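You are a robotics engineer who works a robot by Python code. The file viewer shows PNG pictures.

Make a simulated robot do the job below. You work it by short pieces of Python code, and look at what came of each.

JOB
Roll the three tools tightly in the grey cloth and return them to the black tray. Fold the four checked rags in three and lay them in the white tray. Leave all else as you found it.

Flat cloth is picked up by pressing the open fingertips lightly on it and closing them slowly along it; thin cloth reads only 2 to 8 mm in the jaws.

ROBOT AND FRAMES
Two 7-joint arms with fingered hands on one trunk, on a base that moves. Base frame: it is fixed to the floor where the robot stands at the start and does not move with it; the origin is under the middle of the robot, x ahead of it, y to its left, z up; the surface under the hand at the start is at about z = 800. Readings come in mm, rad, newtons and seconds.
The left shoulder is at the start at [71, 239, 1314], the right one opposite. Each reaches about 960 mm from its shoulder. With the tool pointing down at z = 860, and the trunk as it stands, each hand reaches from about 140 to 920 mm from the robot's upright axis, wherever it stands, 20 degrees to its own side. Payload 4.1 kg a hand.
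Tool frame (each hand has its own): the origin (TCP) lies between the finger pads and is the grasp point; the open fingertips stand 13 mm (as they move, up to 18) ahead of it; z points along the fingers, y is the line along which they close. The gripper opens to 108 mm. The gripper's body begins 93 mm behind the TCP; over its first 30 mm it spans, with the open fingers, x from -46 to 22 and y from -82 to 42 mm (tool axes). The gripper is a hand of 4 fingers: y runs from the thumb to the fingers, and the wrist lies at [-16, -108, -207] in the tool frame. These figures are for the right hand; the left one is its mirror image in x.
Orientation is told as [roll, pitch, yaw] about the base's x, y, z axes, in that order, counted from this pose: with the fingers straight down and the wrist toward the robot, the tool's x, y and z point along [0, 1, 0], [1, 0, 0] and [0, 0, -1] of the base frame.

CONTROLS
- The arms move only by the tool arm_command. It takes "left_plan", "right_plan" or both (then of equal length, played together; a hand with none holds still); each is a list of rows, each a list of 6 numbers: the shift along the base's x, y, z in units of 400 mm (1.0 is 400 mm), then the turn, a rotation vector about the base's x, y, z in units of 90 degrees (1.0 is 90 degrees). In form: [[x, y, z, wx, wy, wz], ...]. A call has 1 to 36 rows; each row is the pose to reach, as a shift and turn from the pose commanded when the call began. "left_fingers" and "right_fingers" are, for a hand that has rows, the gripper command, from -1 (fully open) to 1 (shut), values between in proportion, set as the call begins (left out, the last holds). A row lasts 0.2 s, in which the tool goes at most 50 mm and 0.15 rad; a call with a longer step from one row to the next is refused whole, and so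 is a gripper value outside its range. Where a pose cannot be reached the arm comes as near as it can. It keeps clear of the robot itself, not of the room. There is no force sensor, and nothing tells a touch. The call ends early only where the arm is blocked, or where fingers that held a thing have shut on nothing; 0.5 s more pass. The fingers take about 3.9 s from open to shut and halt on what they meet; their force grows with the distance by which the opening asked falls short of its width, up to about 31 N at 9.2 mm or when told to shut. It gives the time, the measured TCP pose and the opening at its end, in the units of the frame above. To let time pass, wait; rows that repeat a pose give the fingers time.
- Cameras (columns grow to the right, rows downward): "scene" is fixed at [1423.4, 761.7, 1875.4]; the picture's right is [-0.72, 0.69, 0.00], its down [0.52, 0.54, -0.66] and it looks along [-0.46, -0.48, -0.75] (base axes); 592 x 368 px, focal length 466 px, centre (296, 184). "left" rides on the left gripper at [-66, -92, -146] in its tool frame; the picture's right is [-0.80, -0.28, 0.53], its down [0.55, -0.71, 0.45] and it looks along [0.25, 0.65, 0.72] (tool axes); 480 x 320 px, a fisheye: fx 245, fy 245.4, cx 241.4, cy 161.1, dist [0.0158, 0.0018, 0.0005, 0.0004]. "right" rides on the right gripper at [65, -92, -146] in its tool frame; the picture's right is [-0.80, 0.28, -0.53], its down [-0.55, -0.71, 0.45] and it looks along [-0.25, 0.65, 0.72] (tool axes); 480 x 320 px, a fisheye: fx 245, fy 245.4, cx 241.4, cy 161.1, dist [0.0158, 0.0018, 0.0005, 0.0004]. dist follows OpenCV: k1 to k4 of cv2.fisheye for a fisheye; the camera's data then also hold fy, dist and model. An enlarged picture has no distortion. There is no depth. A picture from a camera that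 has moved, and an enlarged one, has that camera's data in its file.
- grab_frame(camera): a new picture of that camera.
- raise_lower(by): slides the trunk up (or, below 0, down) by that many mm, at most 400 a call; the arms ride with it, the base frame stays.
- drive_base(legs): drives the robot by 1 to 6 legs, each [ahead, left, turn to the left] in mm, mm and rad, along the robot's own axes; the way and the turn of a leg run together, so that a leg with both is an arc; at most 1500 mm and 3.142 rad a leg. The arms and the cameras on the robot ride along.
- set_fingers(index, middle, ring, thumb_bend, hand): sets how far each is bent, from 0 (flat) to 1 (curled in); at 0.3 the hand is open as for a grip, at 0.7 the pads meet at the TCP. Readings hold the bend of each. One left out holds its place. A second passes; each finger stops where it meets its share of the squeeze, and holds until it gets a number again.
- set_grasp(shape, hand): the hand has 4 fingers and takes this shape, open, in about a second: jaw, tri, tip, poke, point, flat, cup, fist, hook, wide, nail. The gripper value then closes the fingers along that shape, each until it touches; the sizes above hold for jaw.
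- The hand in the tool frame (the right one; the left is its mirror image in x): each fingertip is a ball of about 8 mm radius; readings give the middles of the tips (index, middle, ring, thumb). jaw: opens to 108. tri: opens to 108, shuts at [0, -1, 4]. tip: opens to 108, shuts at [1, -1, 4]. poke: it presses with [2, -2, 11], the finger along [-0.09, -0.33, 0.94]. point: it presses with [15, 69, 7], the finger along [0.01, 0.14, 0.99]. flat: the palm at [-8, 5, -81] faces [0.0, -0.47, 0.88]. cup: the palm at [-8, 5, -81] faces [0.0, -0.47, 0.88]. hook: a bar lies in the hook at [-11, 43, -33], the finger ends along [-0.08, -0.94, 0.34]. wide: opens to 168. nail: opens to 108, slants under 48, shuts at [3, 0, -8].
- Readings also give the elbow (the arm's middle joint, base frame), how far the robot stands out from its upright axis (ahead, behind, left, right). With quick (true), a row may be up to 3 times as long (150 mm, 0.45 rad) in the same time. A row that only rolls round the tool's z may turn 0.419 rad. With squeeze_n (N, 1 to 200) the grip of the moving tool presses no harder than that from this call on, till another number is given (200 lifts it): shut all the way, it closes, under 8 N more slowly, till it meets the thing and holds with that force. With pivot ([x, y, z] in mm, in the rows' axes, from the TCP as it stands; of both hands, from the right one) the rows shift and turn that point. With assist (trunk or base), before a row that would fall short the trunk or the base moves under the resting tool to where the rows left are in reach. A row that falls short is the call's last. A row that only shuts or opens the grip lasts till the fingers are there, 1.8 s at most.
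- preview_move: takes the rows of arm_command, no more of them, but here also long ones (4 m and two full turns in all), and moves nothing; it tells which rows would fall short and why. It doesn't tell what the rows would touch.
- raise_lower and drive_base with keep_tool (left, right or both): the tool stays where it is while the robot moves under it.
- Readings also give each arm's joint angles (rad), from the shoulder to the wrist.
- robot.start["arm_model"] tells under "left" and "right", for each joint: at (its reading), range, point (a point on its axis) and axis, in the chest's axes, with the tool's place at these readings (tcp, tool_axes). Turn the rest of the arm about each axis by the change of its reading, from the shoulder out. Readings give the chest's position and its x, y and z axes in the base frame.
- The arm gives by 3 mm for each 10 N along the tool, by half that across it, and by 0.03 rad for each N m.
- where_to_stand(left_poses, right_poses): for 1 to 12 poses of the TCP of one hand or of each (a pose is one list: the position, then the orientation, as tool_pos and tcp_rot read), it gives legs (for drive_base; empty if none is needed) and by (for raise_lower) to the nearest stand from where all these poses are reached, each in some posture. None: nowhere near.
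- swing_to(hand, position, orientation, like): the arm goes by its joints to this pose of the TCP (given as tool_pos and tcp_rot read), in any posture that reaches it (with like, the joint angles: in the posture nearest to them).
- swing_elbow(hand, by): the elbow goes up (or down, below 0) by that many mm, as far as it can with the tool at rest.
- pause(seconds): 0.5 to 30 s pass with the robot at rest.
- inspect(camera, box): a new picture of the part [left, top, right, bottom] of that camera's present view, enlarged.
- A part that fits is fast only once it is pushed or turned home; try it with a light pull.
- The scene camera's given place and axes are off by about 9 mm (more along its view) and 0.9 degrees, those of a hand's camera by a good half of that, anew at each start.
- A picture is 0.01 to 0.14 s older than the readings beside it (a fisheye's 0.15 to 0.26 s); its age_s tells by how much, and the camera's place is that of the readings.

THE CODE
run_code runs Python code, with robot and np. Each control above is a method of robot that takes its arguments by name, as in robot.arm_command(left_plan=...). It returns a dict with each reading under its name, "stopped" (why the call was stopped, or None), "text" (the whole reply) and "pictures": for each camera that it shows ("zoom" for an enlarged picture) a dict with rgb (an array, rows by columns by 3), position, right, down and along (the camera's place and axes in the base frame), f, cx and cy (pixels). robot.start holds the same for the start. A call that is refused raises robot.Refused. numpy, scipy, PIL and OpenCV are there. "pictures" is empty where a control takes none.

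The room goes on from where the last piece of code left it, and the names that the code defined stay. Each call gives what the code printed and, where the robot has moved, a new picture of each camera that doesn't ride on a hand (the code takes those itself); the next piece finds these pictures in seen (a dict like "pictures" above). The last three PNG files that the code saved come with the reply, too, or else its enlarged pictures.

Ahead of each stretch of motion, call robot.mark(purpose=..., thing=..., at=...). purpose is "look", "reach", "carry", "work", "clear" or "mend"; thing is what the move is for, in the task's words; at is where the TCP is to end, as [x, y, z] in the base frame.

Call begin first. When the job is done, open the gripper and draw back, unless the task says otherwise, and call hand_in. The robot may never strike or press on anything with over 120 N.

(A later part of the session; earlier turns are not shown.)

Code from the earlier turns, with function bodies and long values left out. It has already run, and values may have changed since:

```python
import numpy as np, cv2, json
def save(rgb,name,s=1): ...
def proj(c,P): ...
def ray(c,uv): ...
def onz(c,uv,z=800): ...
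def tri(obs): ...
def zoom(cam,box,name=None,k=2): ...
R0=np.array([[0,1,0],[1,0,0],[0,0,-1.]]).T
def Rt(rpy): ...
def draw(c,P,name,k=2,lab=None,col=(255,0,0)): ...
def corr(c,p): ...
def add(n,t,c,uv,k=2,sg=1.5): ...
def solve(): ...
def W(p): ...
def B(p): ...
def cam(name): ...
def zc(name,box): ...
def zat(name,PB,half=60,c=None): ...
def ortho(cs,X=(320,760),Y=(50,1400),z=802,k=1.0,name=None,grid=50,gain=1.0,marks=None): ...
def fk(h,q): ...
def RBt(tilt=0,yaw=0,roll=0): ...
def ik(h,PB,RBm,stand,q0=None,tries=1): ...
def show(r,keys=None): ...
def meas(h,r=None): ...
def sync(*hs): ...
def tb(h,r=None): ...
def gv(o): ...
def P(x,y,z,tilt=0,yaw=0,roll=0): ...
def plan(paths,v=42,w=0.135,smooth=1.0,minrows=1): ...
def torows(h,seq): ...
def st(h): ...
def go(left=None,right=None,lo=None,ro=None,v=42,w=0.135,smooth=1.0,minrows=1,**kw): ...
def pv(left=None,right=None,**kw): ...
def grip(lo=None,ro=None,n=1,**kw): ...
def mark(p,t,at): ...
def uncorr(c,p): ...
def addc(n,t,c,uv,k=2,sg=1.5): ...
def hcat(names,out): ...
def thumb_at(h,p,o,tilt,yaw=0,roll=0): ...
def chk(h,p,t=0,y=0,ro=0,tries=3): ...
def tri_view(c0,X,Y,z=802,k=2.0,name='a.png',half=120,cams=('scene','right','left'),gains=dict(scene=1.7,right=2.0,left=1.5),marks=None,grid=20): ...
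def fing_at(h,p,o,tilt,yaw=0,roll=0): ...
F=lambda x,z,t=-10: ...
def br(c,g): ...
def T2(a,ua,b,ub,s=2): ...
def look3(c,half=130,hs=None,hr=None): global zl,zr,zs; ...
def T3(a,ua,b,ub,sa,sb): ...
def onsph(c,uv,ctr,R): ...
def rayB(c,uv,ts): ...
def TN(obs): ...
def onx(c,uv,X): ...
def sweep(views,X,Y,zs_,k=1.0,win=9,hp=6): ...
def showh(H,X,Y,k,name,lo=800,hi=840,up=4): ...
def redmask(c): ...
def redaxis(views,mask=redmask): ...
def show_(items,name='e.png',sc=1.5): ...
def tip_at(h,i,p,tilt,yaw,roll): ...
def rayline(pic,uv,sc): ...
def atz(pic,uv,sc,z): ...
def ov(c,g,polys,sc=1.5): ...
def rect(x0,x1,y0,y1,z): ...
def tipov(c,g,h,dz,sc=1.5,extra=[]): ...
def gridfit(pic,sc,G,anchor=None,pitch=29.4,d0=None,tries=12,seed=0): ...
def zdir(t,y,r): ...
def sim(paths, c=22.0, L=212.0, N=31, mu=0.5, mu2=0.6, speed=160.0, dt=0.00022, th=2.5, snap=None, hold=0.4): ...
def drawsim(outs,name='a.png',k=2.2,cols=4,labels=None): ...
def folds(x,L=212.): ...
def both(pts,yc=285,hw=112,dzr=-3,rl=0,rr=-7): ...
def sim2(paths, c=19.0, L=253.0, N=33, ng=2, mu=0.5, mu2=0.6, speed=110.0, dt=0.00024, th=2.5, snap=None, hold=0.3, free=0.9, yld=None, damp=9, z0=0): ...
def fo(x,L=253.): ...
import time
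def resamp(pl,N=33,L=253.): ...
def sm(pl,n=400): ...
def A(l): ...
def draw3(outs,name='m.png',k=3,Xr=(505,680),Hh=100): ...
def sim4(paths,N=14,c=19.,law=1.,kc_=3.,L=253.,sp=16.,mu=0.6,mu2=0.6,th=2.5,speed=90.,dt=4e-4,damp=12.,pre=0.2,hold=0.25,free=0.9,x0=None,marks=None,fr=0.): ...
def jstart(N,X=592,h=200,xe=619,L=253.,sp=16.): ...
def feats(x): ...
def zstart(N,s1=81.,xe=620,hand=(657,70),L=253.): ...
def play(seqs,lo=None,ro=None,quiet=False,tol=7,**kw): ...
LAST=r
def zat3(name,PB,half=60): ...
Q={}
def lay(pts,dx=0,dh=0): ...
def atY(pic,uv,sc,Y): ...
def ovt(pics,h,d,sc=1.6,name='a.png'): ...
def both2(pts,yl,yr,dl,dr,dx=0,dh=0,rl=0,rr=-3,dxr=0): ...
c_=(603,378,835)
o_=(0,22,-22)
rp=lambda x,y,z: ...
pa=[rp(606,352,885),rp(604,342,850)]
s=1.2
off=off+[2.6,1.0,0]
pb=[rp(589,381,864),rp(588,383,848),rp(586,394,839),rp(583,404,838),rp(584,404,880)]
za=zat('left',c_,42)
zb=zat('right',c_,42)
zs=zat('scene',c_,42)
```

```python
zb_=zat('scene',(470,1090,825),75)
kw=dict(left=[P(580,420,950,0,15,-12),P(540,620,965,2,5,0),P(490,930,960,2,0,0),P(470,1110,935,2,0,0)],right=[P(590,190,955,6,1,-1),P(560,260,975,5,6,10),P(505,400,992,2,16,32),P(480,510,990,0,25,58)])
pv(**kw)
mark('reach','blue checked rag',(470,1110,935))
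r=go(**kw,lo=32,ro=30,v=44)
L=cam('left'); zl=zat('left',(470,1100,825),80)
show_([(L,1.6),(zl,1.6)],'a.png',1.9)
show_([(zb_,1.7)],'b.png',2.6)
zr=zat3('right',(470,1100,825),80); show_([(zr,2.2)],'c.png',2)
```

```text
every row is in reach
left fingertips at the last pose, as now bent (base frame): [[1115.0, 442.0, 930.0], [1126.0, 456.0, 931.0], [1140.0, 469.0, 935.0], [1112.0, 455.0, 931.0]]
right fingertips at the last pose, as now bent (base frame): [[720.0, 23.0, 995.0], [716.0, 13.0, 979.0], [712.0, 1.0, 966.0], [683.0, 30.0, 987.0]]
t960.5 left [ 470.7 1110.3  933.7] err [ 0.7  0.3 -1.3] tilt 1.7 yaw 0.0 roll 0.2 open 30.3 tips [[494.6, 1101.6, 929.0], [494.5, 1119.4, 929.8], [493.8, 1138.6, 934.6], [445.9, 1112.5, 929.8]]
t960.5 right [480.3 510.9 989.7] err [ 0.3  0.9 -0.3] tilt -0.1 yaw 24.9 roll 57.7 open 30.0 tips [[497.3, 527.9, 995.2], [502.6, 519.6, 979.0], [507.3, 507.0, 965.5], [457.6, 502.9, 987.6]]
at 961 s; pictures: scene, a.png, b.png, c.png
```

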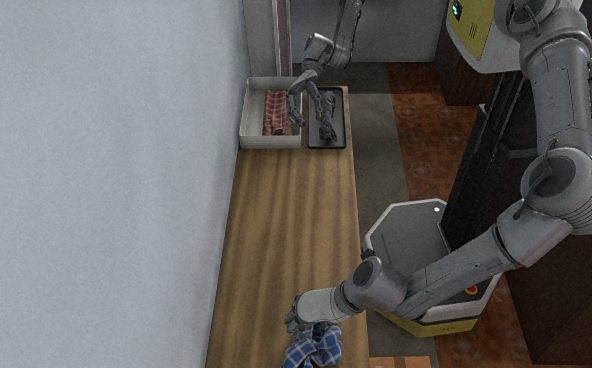

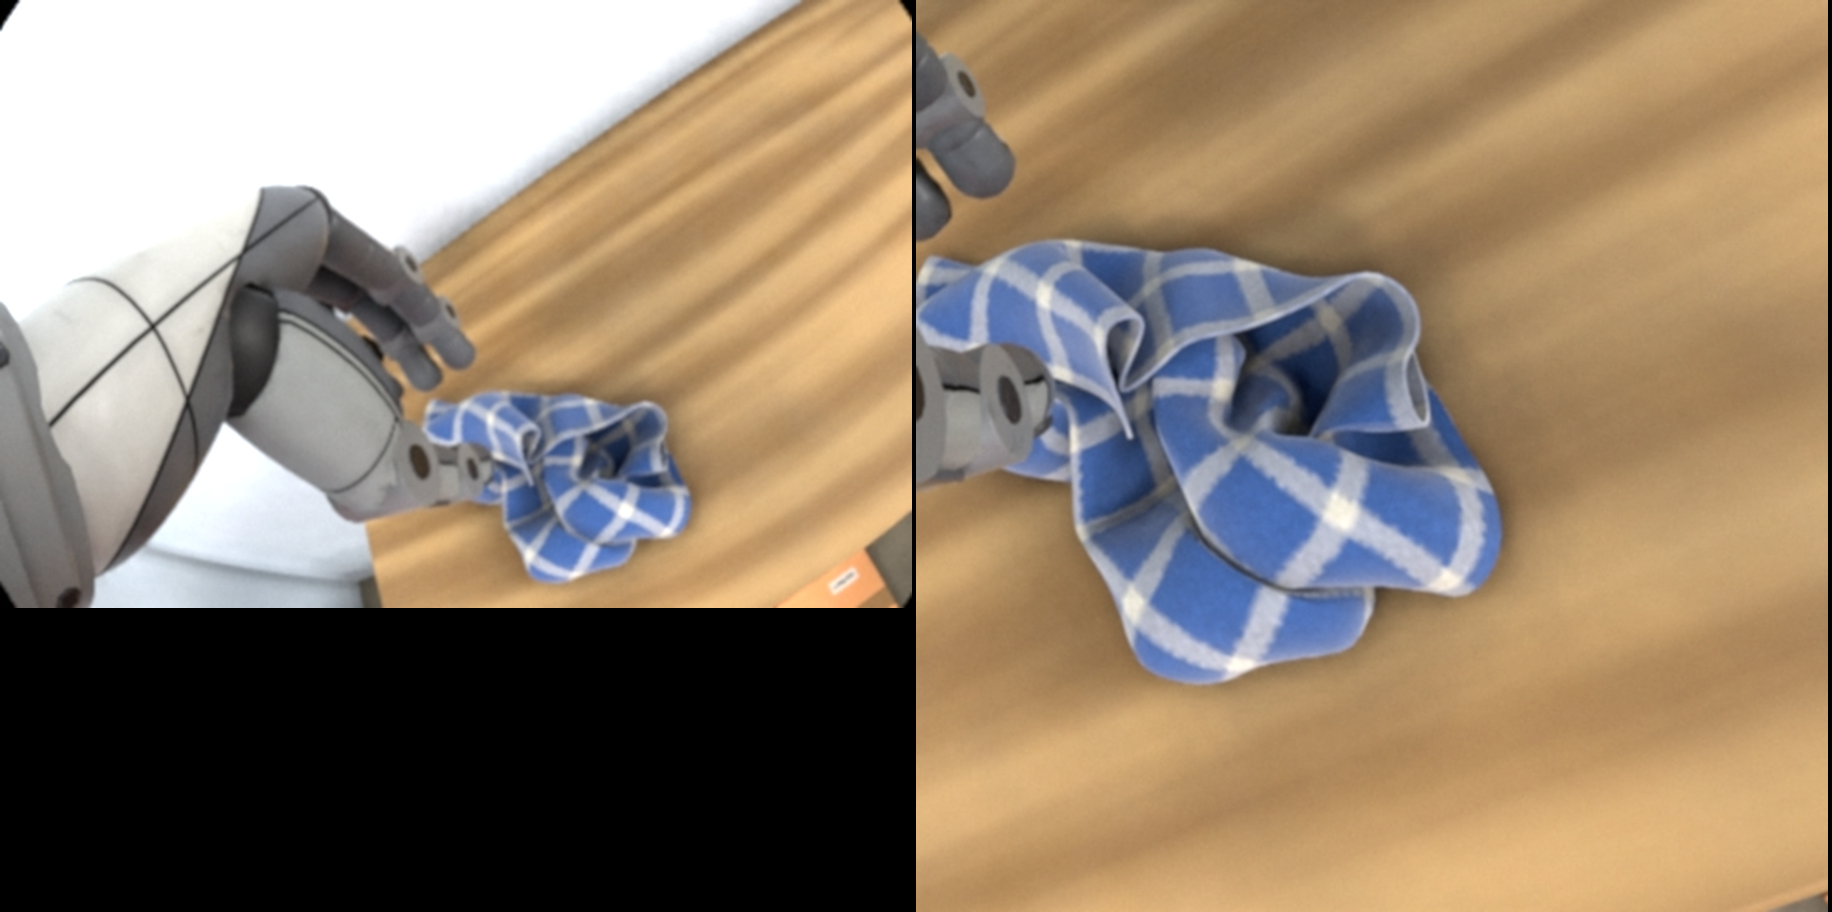

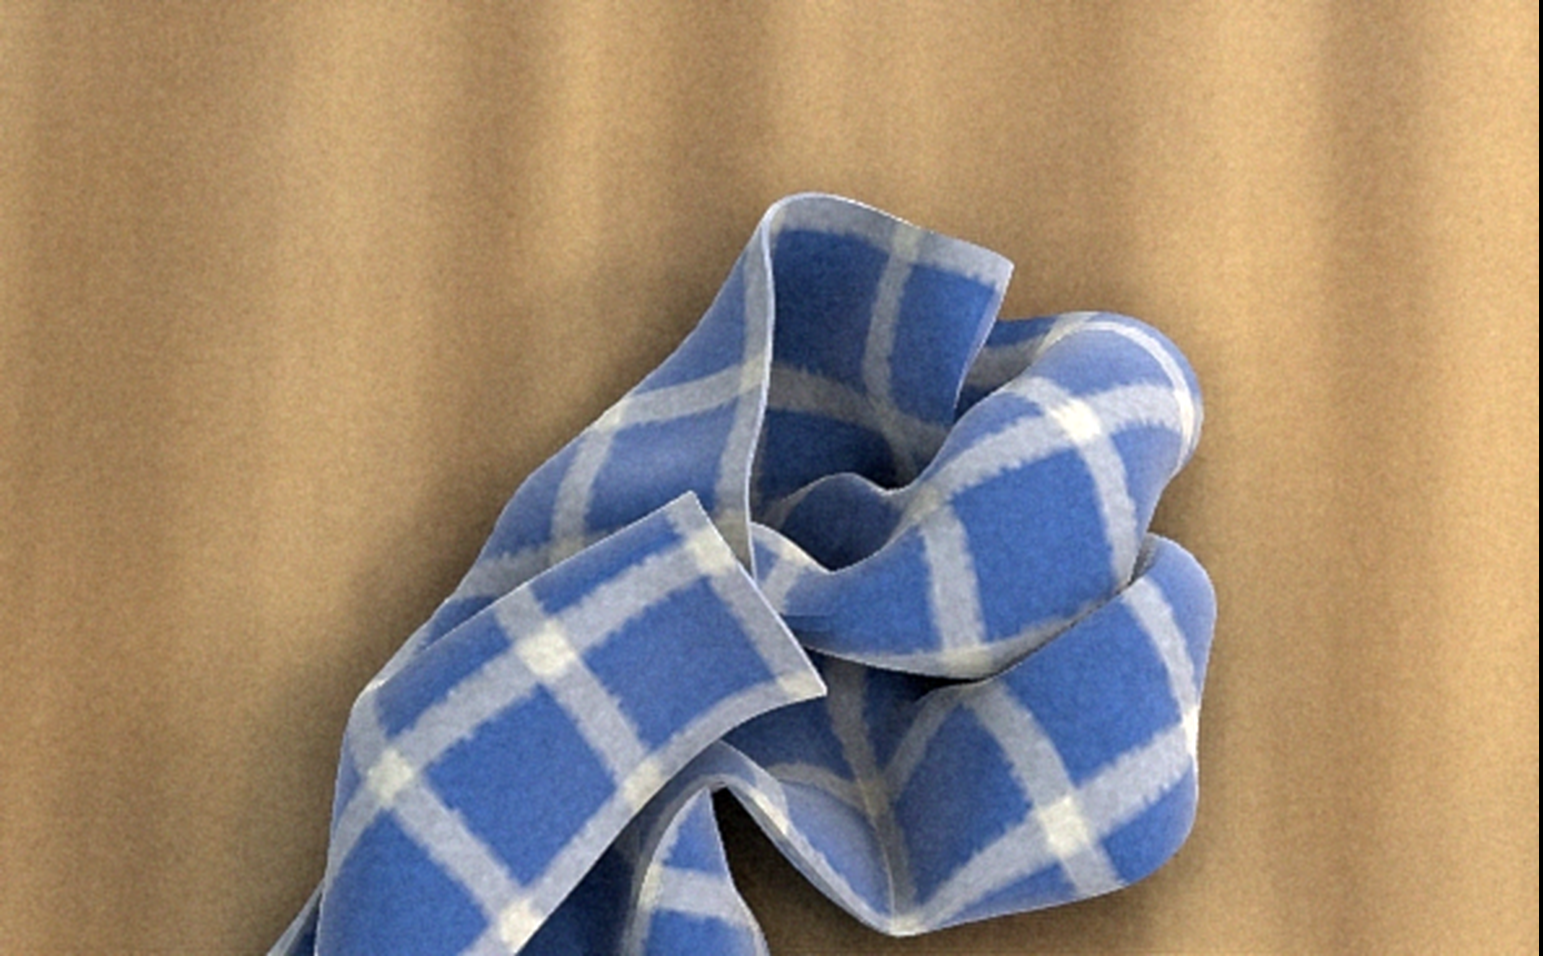

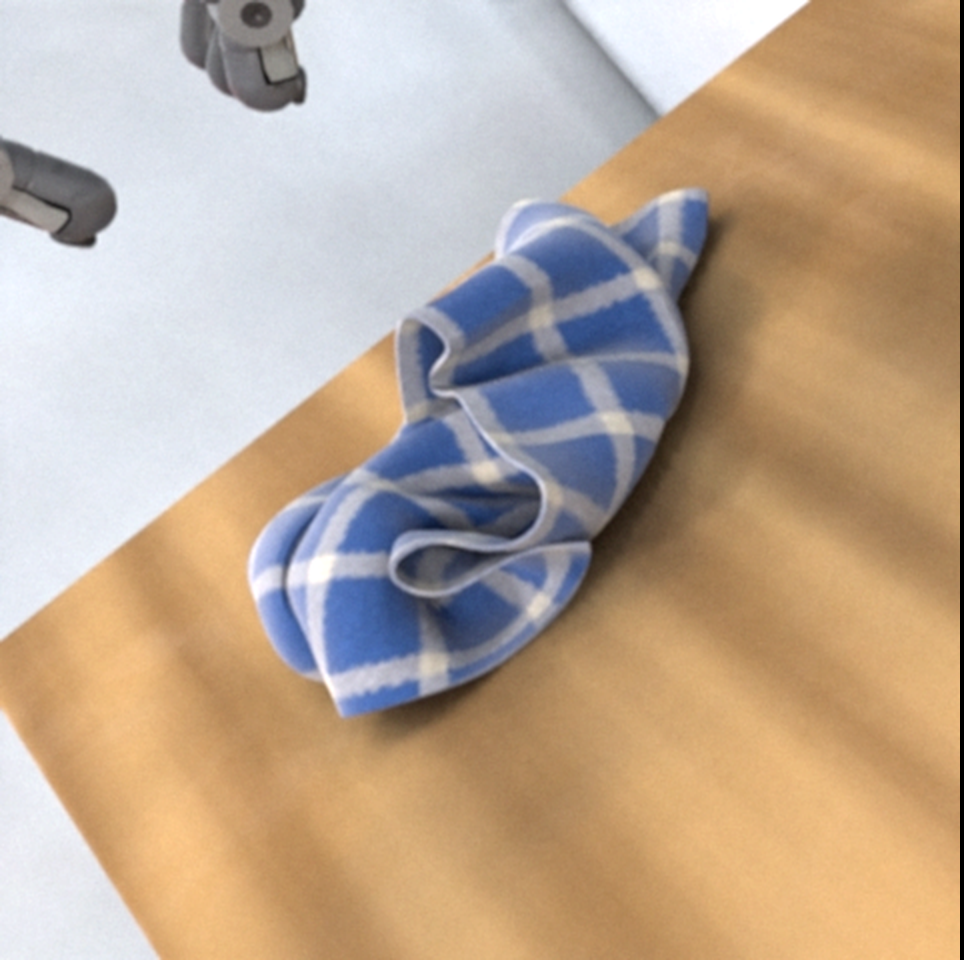

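```python
pp={'corner':((825,693),(1131,438),(404,426)),'ridge':((693,492),(1132,310),(420,312)),'a1':((708,550),(1105,330),None),'m11':((545,655),(1046,293),None),'b1':((640,780),(1058,368),None),'m12':((390,775),(992,265),None),'b2':((520,920),(980,340),None),
'valley':(None,(1128,390),(435,390)),'lowA':((790,570),(1222,385),(486,470)),'lowB':((930,510),(1243,442),None),'lowC':((878,795),(1150,505),None),'lowD':((900,935),(1078,528),None),'lowE':((760,795),(1075,440),None),'fold':((1013,265),(1428,425),None),'near':((1078,418),(1343,513),(320,571))}
for k,(a,b,c) in pp.items():
    o=([(zb_,a,2.6)] if a else [])+[(zl,(b[0]-916,b[1]),1.9)]+([(zr,c,2)] if c else []); Q[k],e_=TN(o); print(k,Q[k],e_)
```

```text
corner [ 460.1 1127.3  835.3] [1.4 2.8 3.1]
ridge [ 480.1 1106.5  862.4] [2.8 3.4 2.4]
a1 [ 480.4 1114.9  858. ] [2.4 2.4]
m11 [ 503.6 1129.2  851.4] [1.6 1.6]
b1 [ 489.8 1140.7  833.9] [1.8 1.8]
m12 [ 526.  1145.3  845.3] [1.3 1.3]
b2 [ 508.2 1162.   837. ] [3.3 3.3]
valley [ 470.  1119.1  841.7] [2. 2.]
lowA [ 465.6 1102.   822. ] [2.2 3.5 3.1]
lowB [ 446.6 1099.2  835.6] [2. 2.]
lowC [ 452.2 1135.8  813.6] [0.5 0.5]
lowD [ 451.4 1157.6  819.3] [2.1 2.1]
lowE [ 470.5 1143.1  832.8] [0.1 0.1]
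fold [ 432.7 1057.9  831.5] [1.4 1.4]
near [ 421.9 1084.7  836.8] [0.9 2.5 2.5]
at 961 s; pictures: none, as the robot has not moved
```

```python
best=None
for y in (-50,-40,-30):
    o_=(6,y,0); zd=zdir(*o_); gp=np.array([489,1114.,847])-4*zd
    sq=plan({'left':[P(*(gp-32*zd),*o_),P(*gp,*o_)]},v=20); t=robot.preview_move(left_plan=torows('left',sq['left']))['text']; print(y,t[:160])
    if best is None and t.startswith('every row'): best=y
o_=(6,best,0); zd=zdir(*o_); gp=np.array([489,1114.,847])-4*zd
r=go(left=[P(*(gp-34*zd),*o_)],v=20)
za=zat('left',(485,1115,850),45); zr2=zat3('right',(485,1115,855),45)
ovt([(za,1.6),(zr2,2.2)],'left',34*zd,sc=1.8)
```

```text
-50 left hand would fall short: row 10 (row 10: joint 3 at its end (1 is at the shoulder); short by 9.0 mm and 0.0 rad; the last pose is in reach with the trunk mov
-40 every row is in reach
left fingertips at the last pose, as now bent (base frame): [[1127.0, 417.0, 848.0], [1144.0, 420.0, 849.0], [1163.0, 421.0, 853.0], [1133
-30 every row is in reach
left fingertips at the last pose, as now bent (base frame): [[1131.0, 416.0, 848.0], [1148.0, 422.0, 849.0], [1167.0, 426.0, 853.0], [1129
t963.0 left [ 486.3 1116.7  884.4] err [ 0.3  0.2 -0.4] tilt 5.8 yaw -39.9 roll -0.2 open 30.3 tips [[499.3, 1094.5, 881.5], [510.5, 1108.3, 882.2], [522.1, 1123.6, 886.7], [468.9, 1134.1, 878.7]]
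[[ 502.  1092.2  847.6]
 [ 513.3 1106.   848.4]
 [ 524.9 1121.3  852.9]
 [ 471.6 1131.8  844.9]]
at 963 s; pictures: scene, a.png
```

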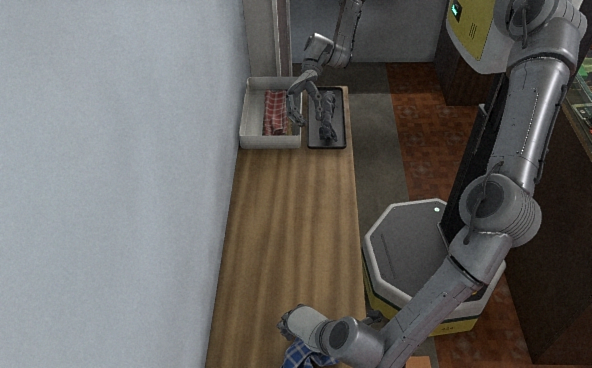

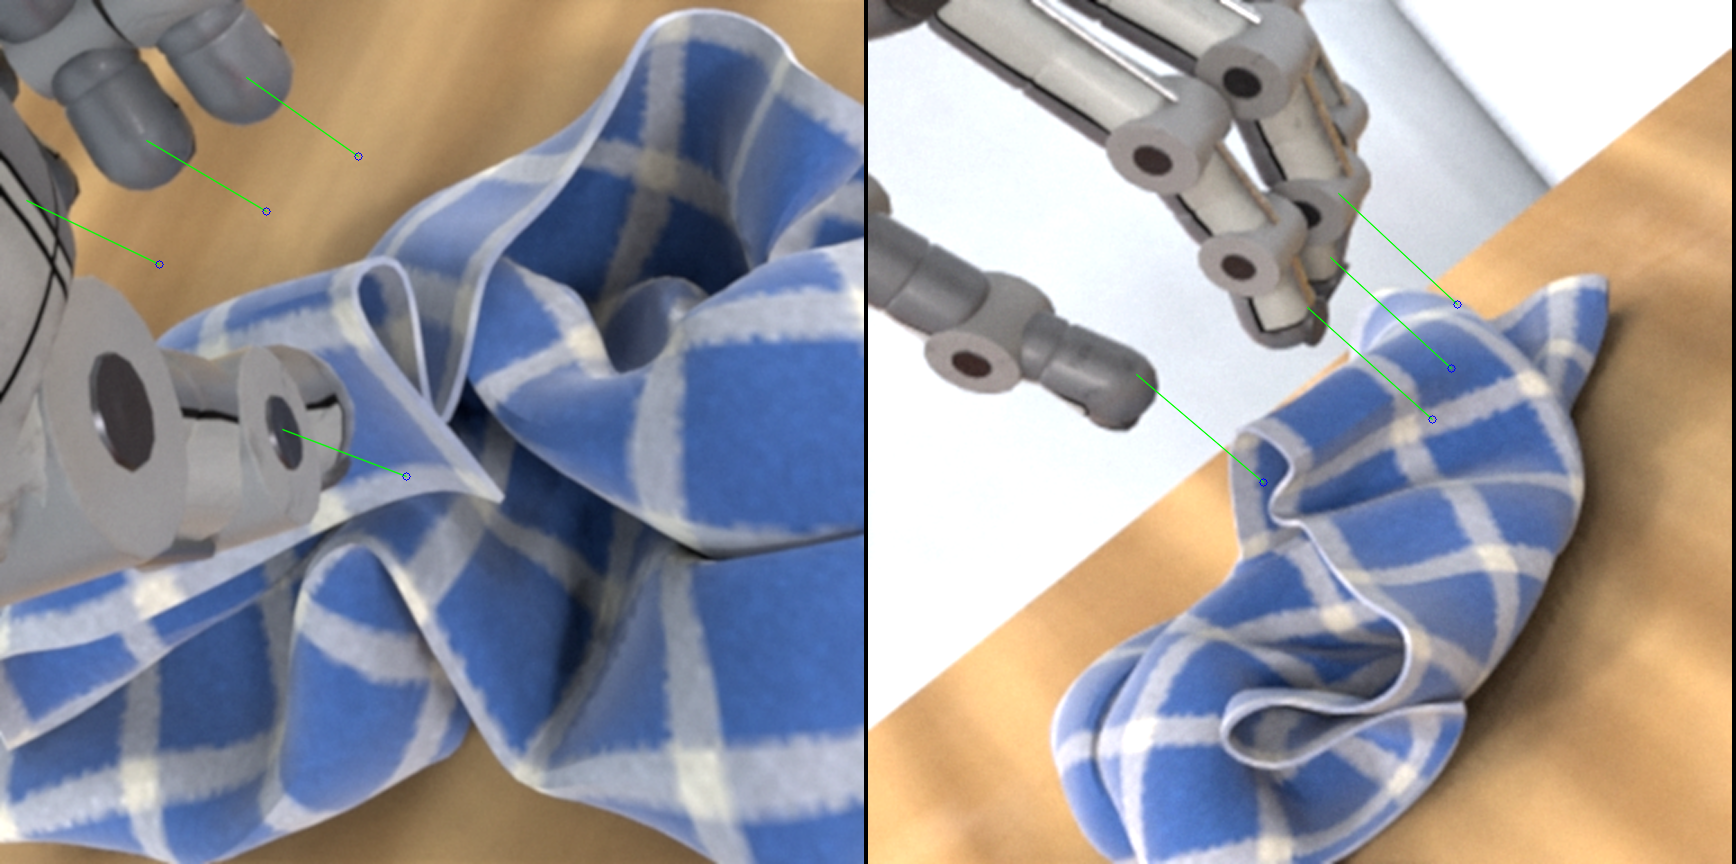

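```python
s=1.8
rd=T3(za,(385,258),zr2,(382,425),s,s); cn=T3(za,(503,500),zr2,(372,553),s,s); print('ridge',rd,'corner',cn, TN([(za,(385,258),s),(zr2,(382,425),s),(zb_,(693,492),2.6)]))
sh=rd[0]-np.array([480,1106.5,862.4]); print(sh)
assert np.linalg.norm(sh)<12
g2=gp+0.7*sh+[0,0,-1.5]
pv(left=[P(*g2,*o_)])
r=go(left=[P(*(g2-15*zd),*o_),P(*g2,*o_)],v=14)
r=grip(lo=0,n=3,squeeze_n=11)
z0=zat('left',(485,1115,850),45)
mark('carry','blue checked rag',(485,1105,915))
r=go(left=[P(485,1105,915,6,-32,0)],v=20)
L=cam('left'); zr=zat3('right',(480,1105,870),80)
show_([(z0,1.6),(L,1.6),(zr,2.2)],'a.png',1.3)
```

```text
ridge (array([ 476.4, 1108.2,  864.8]), 0.1) corner (array([ 459.3, 1128.2,  838. ]), 1.3) (array([ 478.2, 1109.1,  863.7]), array([1.5, 1.8, 2.6]))
[-3.6  1.7  2.4]
every row is in reach
left fingertips at the last pose, as now bent (base frame): [[1126.0, 420.0, 848.0], [1144.0, 422.0, 849.0], [1163.0, 423.0, 853.0], [1133.0, 468.0, 845.0]]
t964.2 left [ 486.8 1116.   850.7] err [ 0.6  0.5 -0.5] tilt 5.9 yaw -39.9 roll -0.3 open 30.3 tips [[499.8, 1093.7, 847.8], [511.0, 1107.5, 848.5], [522.6, 1122.9, 853.0], [469.4, 1133.3, 844.9]]
t966.9 left [ 486.9 1116.   850.8] err [ 0.8  0.5 -0.4] tilt 5.9 yaw -39.9 roll -0.2 open 0.0 tips [[482.8, 1106.1, 847.0], [496.1, 1120.8, 844.8], [506.1, 1137.3, 849.9], [478.4, 1121.0, 846.2]]
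t968.4 left [ 485.6 1104.6  914.5] err [ 0.6 -0.4 -0.5] tilt 6.0 yaw -32.3 roll -0.0 open 0.0 tips [[482.8, 1094.2, 910.7], [493.8, 1109.5, 909.8], [501.7, 1128.3, 913.7], [476.5, 1108.4, 909.9]]
at 969 s; pictures: scene, a.png
```

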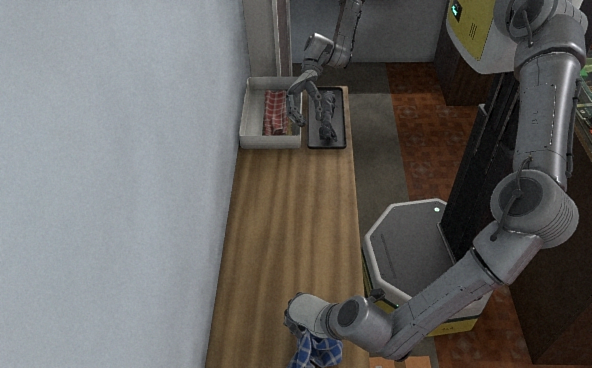

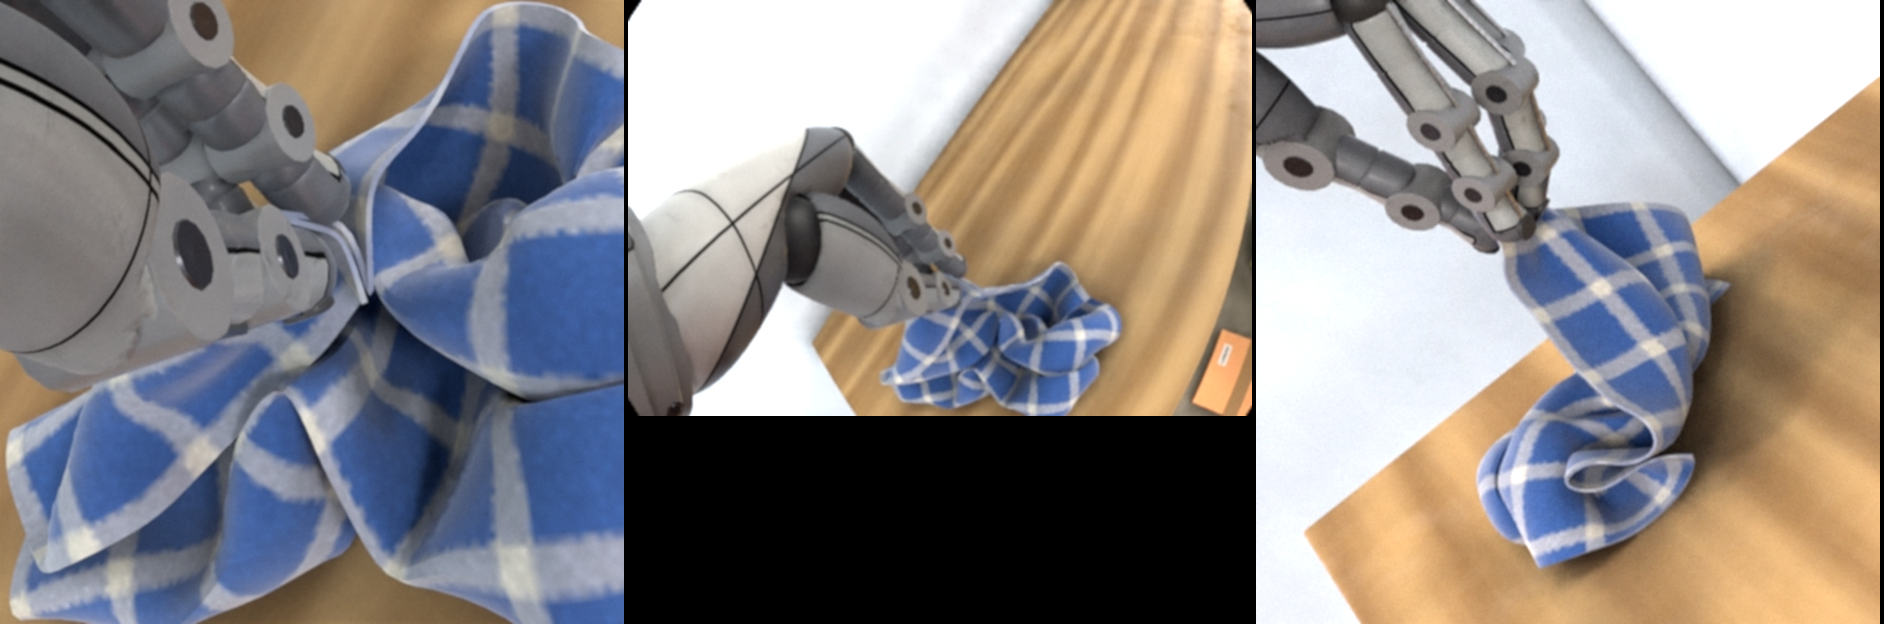

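```python
kw=dict(left=[P(485,1075,1050,6,-22,0),P(490,1000,1160,7,-18,0),P(508,850,1190,8,-26,3),P(520,730,1190,8,-35,5)])
pv(**kw,v=34)
mark('carry','blue checked rag',(520,730,1190))
r=go(**kw,v=34)
time.sleep(3.0)
L=cam('left'); R=cam('right'); zs=zat3('scene',(520,730,1020),135)
show_([(L,1.6),(R,2.2)],'a.png',2)
show_([(zs,1.7)],'b.png',2)
```

```text
every row is in reach
left fingertips at the last pose, as now bent (base frame): [[875.0, 143.0, 1185.0], [894.0, 145.0, 1185.0], [912.0, 152.0, 1191.0], [882.0, 157.0, 1184.0]]
t975.6 left [ 520.   729.6 1189.6] err [ 0.  -0.4 -0.4] tilt 8.0 yaw -35.2 roll 5.0 open 0.0 tips [[516.3, 718.7, 1184.6], [528.9, 736.1, 1185.2], [537.1, 752.6, 1191.3], [511.4, 734.1, 1184.5]]
at 979 s; pictures: scene, a.png, b.png
```

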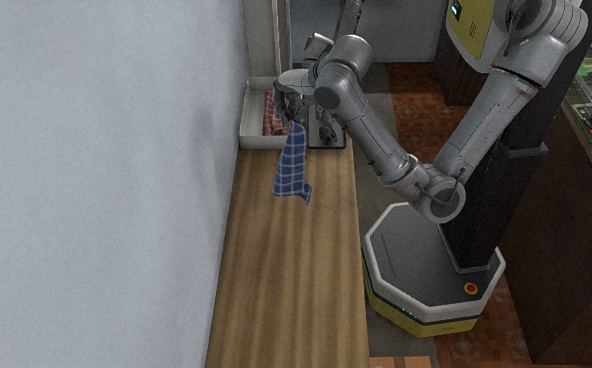

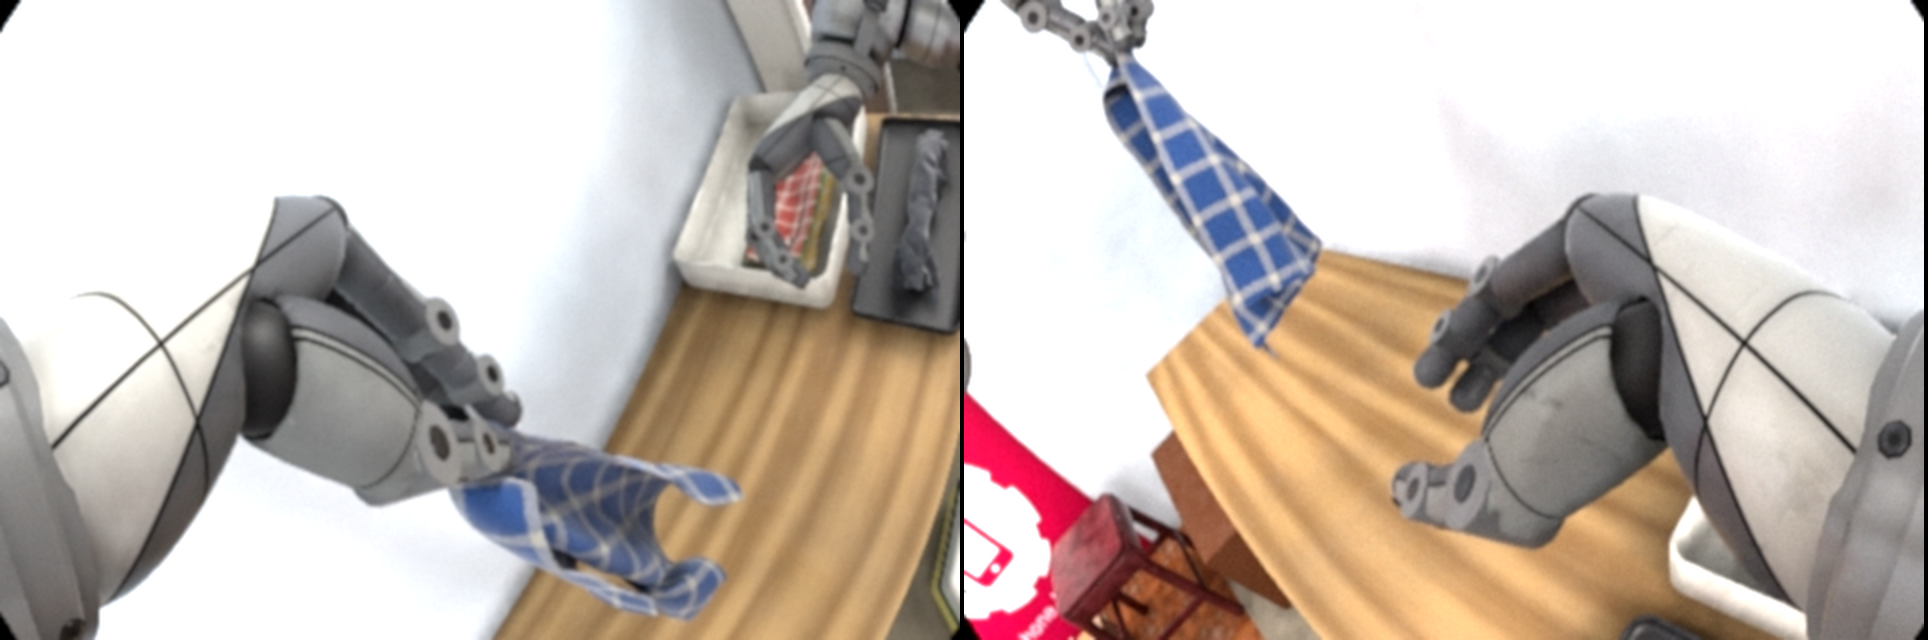

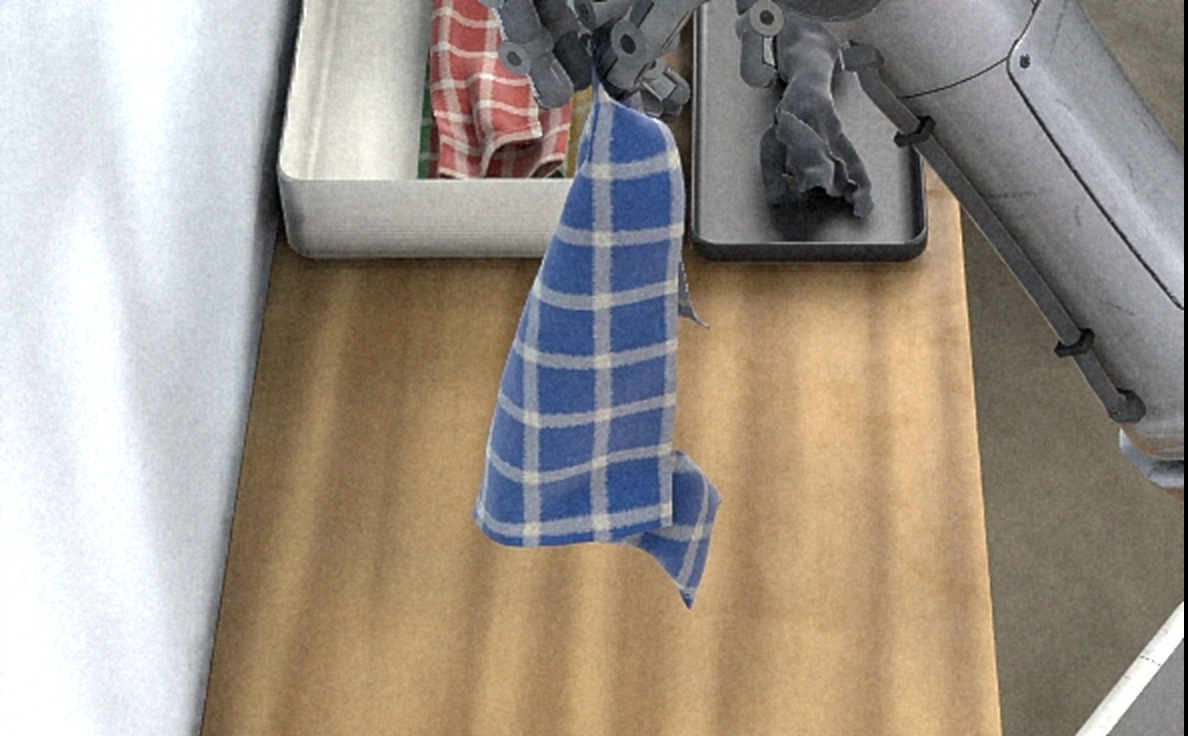

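```python
print('elbow',B(np.array(LAST['left_elbow'])).round(), LAST['left_joint angles'])
c3=T3(L,(742,492),zs,(708,326),2,2); print(c3)
za=zat3('left',c3[0]+[10,20,10],70); zb=zat3('right',c3[0]+[10,20,-10],75)
show_([(za,1.6),(zb,2.0)],'a.png',1.9)
```

```text
elbow [ 216.  902. 1124.] [0.543, 0.463, 0.08, 2.025, -2.265, 1.728, 2.871]
(array([ 479. ,  689.2, 1004.1]), 0.9)
at 982 s; pictures: a.png
```

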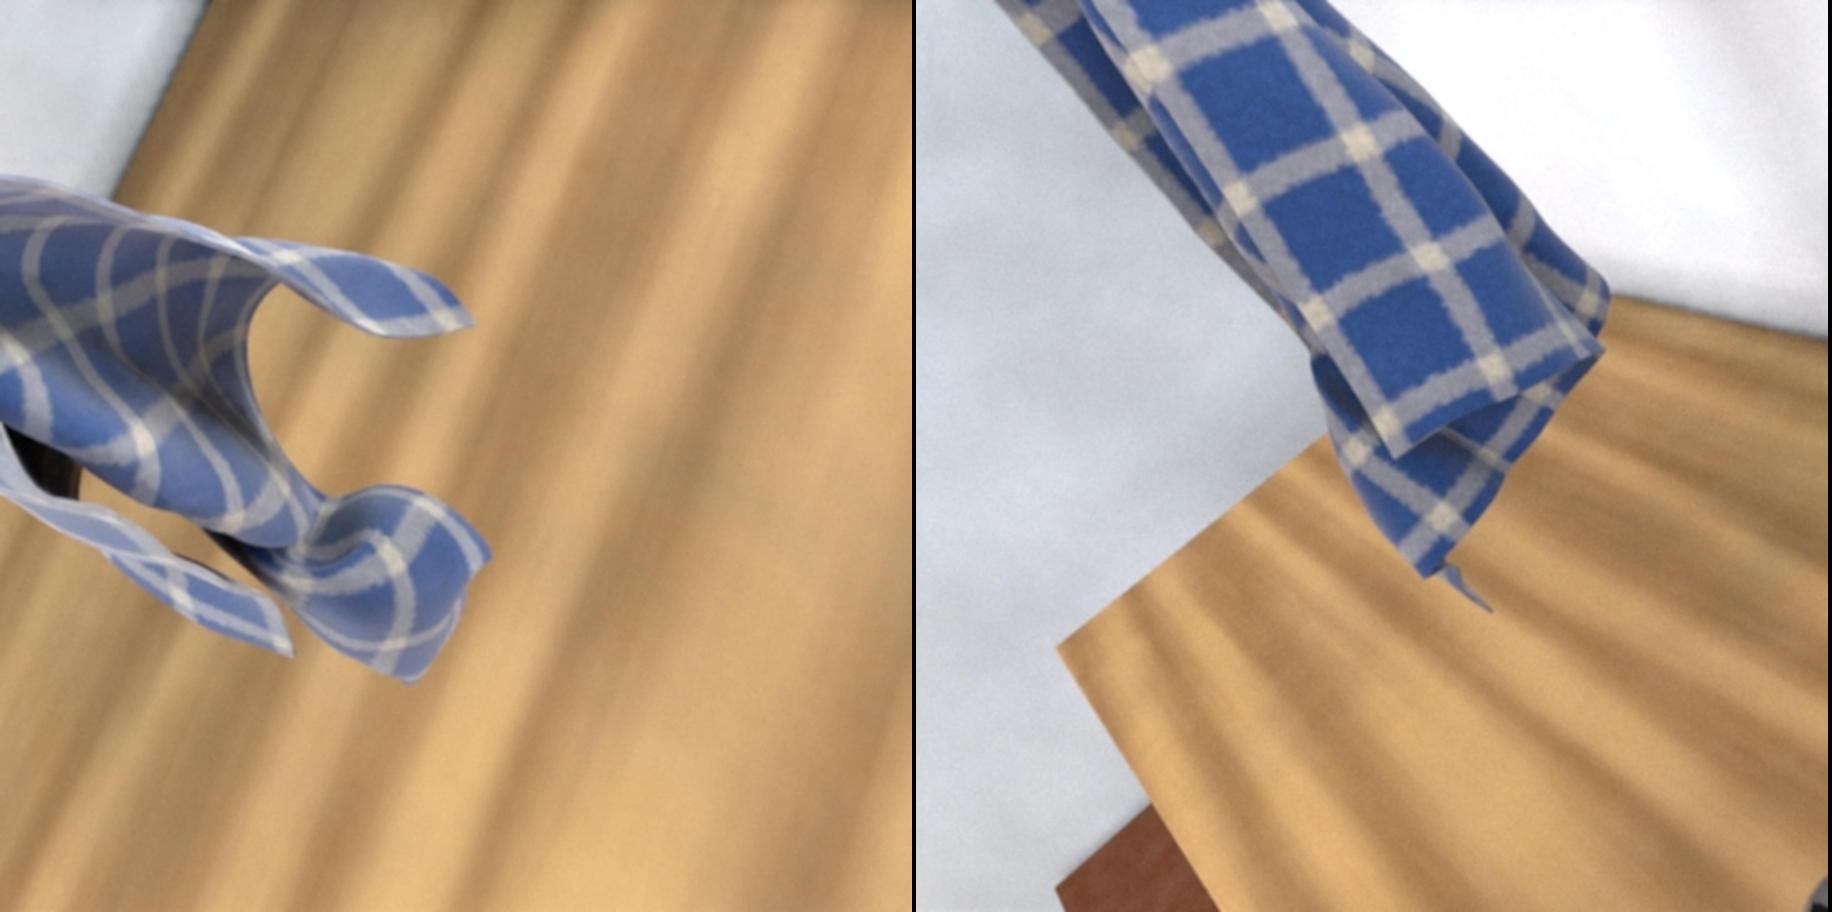

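```python
s=1.9
for k,(a,b) in {'c':((474,323),(1397,458)),'e0':((452,316),(1384,420)),'e1':((372,326),(1316,315)),'f0':((418,285),(1493,368)),'f1':((287,258),(1430,258))}.items(): Q[k],e_=T3(za,a,zb,(b[0]-916,b[1]),s,s); print(k,Q[k],e_)
print(gridfit(zb,s,{(0,0):(468,420),(1,0):(400,315),(2,0):(323,198),(0,1):(577,368),(1,1):(514,258),(2,1):(441,144)},anchor=((0,0),Q['e0'])))
print('low',T3(za,(411,684),zb,(1428-916,577),s,s),TN([(zb,(1494-916,612),s),(zs,(690,608),2)]))
for y in (35,55,70): pv(left=[P(510,730,1195,4,(y-35)/2,2),P(500,730,1200,0,y,0)])
```

```text
c [ 478.8  686.6 1000.2] 0.7
e0 [ 481.9  688.3 1008.4] 0.2
e1 [ 488.4  701.8 1032.5] 0.9
f0 [ 501.4  682.7 1001.8] 6.7
f1 [ 515.5  695.2 1029.5] 0.7
[(np.float64(1.1), {(0, 0): array([ 481.94,  688.41, 1008.15]), (1, 0): array([ 488.09,  704.39, 1031.5 ]), (2, 0): array([ 493.15,  712.87, 1059.07]), (0, 1): array([510.09, 692.18, 999.89]), (1, 1): array([ 516.76,  702.84, 1026.68]), (2, 1): array([ 521.8 ,  711.81, 1055.  ])}), (np.float64(3.4), {(0, 0): array([ 482.05,  689.15, 1007.87]), (1, 0): array([ 487.97,  703.68, 1031.7 ]), (2, 0): array([ 493.28,  713.62, 1058.92]), (0, 1): array([ 505.28,  672.2 , 1007.9 ]), (1, 1): array([ 513.1 ,  688.44, 1031.02]), (2, 1): array([ 518.48,  699.16, 1057.58])}), (np.float64(7.8), {(0, 0): array([ 482.27,  690.61, 1007.32]), (1, 0): array([ 486.02,  691.55, 1035.15]), (2, 0): array([ 489.32,  690.71, 1063.3 ]), (0, 1): array([ 505.88,  674.66, 1006.91]), (1, 1): array([ 509.57,  674.5 , 1035.21]), (2, 1): array([ 511.04,  670.79, 1063.38])})]
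low (array([477.7, 780. , 926. ]), 3.8) (array([483.9, 768.3, 906.4]), array([3.4, 3.4]))
left hand would fall short: row 5, 6, 7, 8, 9, 10, 11 (row 5: joint 6, 7 at its end (1 is at the shoulder); short by 3.0 mm and 0.105 rad; another posture of the arm reaches the last pose; with assist the robot looks for a place from which the rows are in reach)
left fingertips at the last pose, as now bent (base frame): [[871.0, 151.0, 1196.0], [874.0, 171.0, 1194.0], [876.0, 190.0, 1199.0], [860.0, 163.0, 1196.0]]
left hand would fall short: row 5, 6, 7, 8, 9, 10, 11, 12, 13 (row 5: joint 5, 6, 7 at its end (1 is at the shoulder); short by 3.0 mm and 0.105 rad; another posture of the arm reaches the last pose; with assist the robot looks for a place from which the rows are in reach)
left fingertips at the last pose, as now bent (base frame): [[875.0, 152.0, 1196.0], [871.0, 172.0, 1194.0], [866.0, 190.0, 1199.0], [860.0, 160.0, 1196.0]]
left hand would fall short: row 5, 6, 7, 8, 9, 10, 11, 12, 13, 14, 15 (row 5: joint 5, 6, 7 at its end (1 is at the shoulder); short by 2.0 mm and 0.087 rad; another posture of the arm reaches the last pose; with assist the robot looks for a place from which the rows are in reach)
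left fingertips at the last pose, as now bent (base frame): [[877.0, 154.0, 1196.0], [869.0, 172.0, 1194.0], [859.0, 188.0, 1199.0], [861.0, 157.0, 1196.0]]
at 982 s; pictures: scene
```

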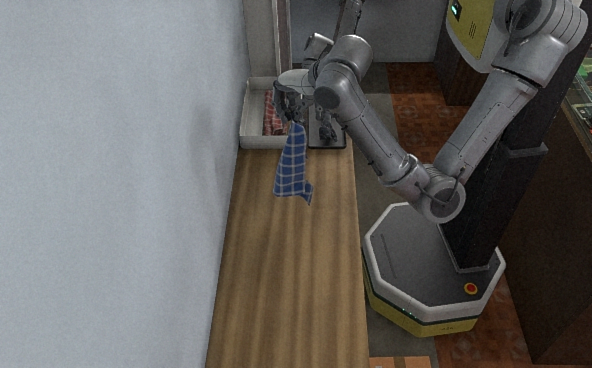

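```python
print(LAST.keys() if hasattr(LAST,'keys') else type(LAST))
print(st('left')); print(st('right'))
s=cam('scene'); l=cam('left'); r=cam('right')
show_([(s,1.6)],'a.png',2)
show_([(l,1.6),(r,2.1)],'b.png',2)
```

```text
dict_keys(['stopped', 'text', 't', 'left_tool_pos', 'left_tcp_rot', 'left_opening', 'left_shape', 'left_bend', 'left_fingertips', 'left_joint angles', 'left_elbow', 'right_tool_pos', 'right_tcp_rot', 'right_opening', 'right_shape', 'right_bend', 'right_fingertips', 'right_joint angles', 'right_elbow', "left joints allow a turn about the tool's z of", 'trunk travel left (down, up)', 'robot x, y, heading', 'stands out', 'chest position', 'chest axes', 'pictures'])
t975.6 left [ 520.   729.6 1189.6] err [ 0.  -0.4 -0.4] tilt 8.0 yaw -35.2 roll 5.0 open 0.0 tips [[516.3, 718.7, 1184.6], [528.9, 736.1, 1185.2], [537.1, 752.6, 1191.3], [511.4, 734.1, 1184.5]]
None
t975.6 right [480.1 509.6 989.6] err [ 0.1 -0.4 -0.4] tilt -0.1 yaw 24.9 roll 57.8 open 30.0 tips [[497.0, 526.6, 995.1], [502.3, 518.4, 978.9], [507.0, 505.7, 965.4], [457.3, 501.6, 987.5]]
None
at 982 s; pictures: a.png, b.png
```

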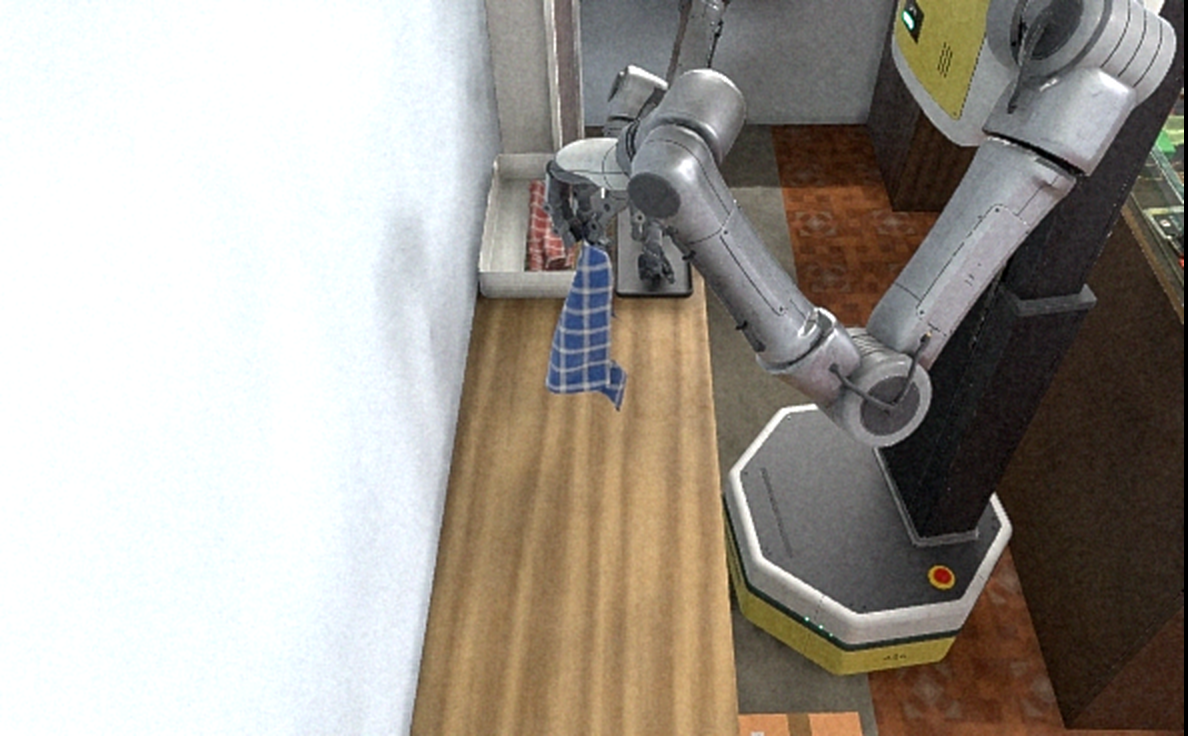

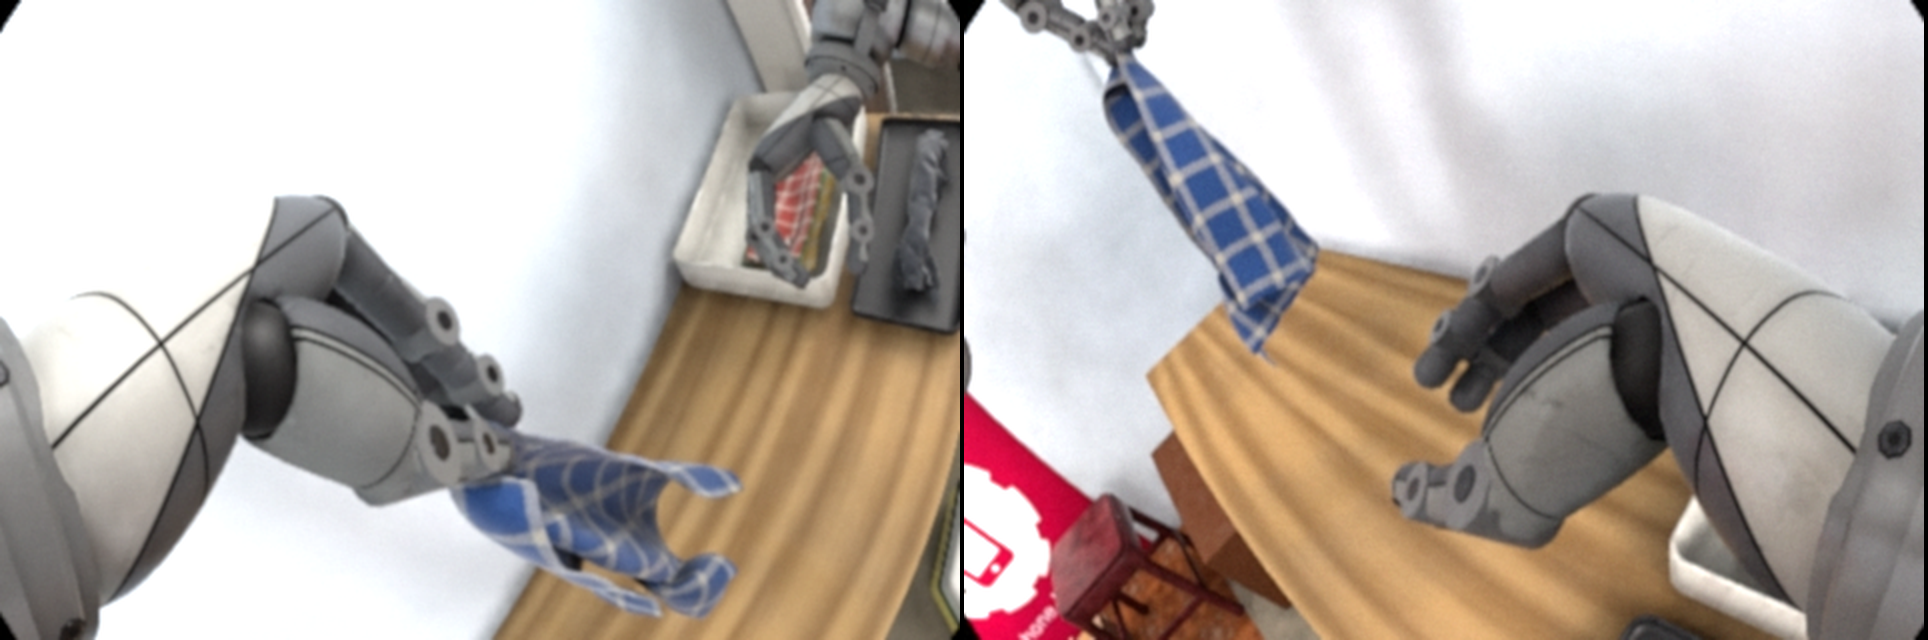

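```python
print(R0)
print(LAST['left_joint angles'],LAST['right_joint angles'],LAST['left_elbow'],B(LAST['left_elbow']),LAST['chest position'],LAST['trunk travel left (down, up)'])
print(robot.start['arm_model']['left'])
zs=zat3('scene',(500,735,1040),170); zl=zat3('left',(500,735,1000),120); zr=zat3('right',(500,735,1030),170)
show_([(zs,1.6)],'a.png',2); show_([(zl,1.6),(zr,2.1)],'b.png',1.9)
print([z['rgb'].shape for z in (zs,zl,zr)])
```

```text
[[ 0.  1.  0.]
 [ 1.  0.  0.]
 [ 0.  0. -1.]]
[0.543, 0.463, 0.08, 2.025, -2.265, 1.728, 2.871] [0.499, 0.911, -1.241, 1.955, 0.316, -0.147, 1.693] [791.0, 485.0, 1124.0] [ 216.37  902.27 1124.  ] [321.3, 342.5, 1394.5] [-901.0, 39.0]
{'at': [0.03822, 0.17226, -0.52866, 2.36789, -0.1775, -1.75772, 0.50597], 'range': [[-1.15192, 2.96706], [-0.40143, 2.56563], [-2.56563, 2.56563], [0.03491, 2.51327], [-2.86234, 2.86234], [-2.00713, 2.00713], [-3.00197, 3.00197]], 'point': [[66.6, 166.2, 0.4], [67.5, 239.8, 0.4], [72.1, 259.4, -112.7], [110.1, 289.2, -378.2], [190.8, 231.2, -330.6], [344.5, 181.3, -161.7], [377.7, 181.3, -205.5]], 'axis': [[0.0008, -0.9555, -0.2951], [0.9992, -0.0113, 0.039], [-0.0404, -0.1707, 0.9845], [-0.5078, -0.8451, -0.1673], [-0.5725, 0.4762, -0.6675], [-0.3861, -0.8747, -0.2929], [-0.6044, 0.0, 0.7967]], 'slides': [False, False, False, False, False, False, False], 'tcp': [453.4, 165.1, -368.3], 'tool_axes': [[0.0, 1.0, -0.0001], [1.0, 0.0, 0.0032], [0.0032, -0.0001, -1.0]]}
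[(368, 592, 3), (480, 480, 3), (480, 480, 3)]
at 982 s; pictures: a.png, b.png
```

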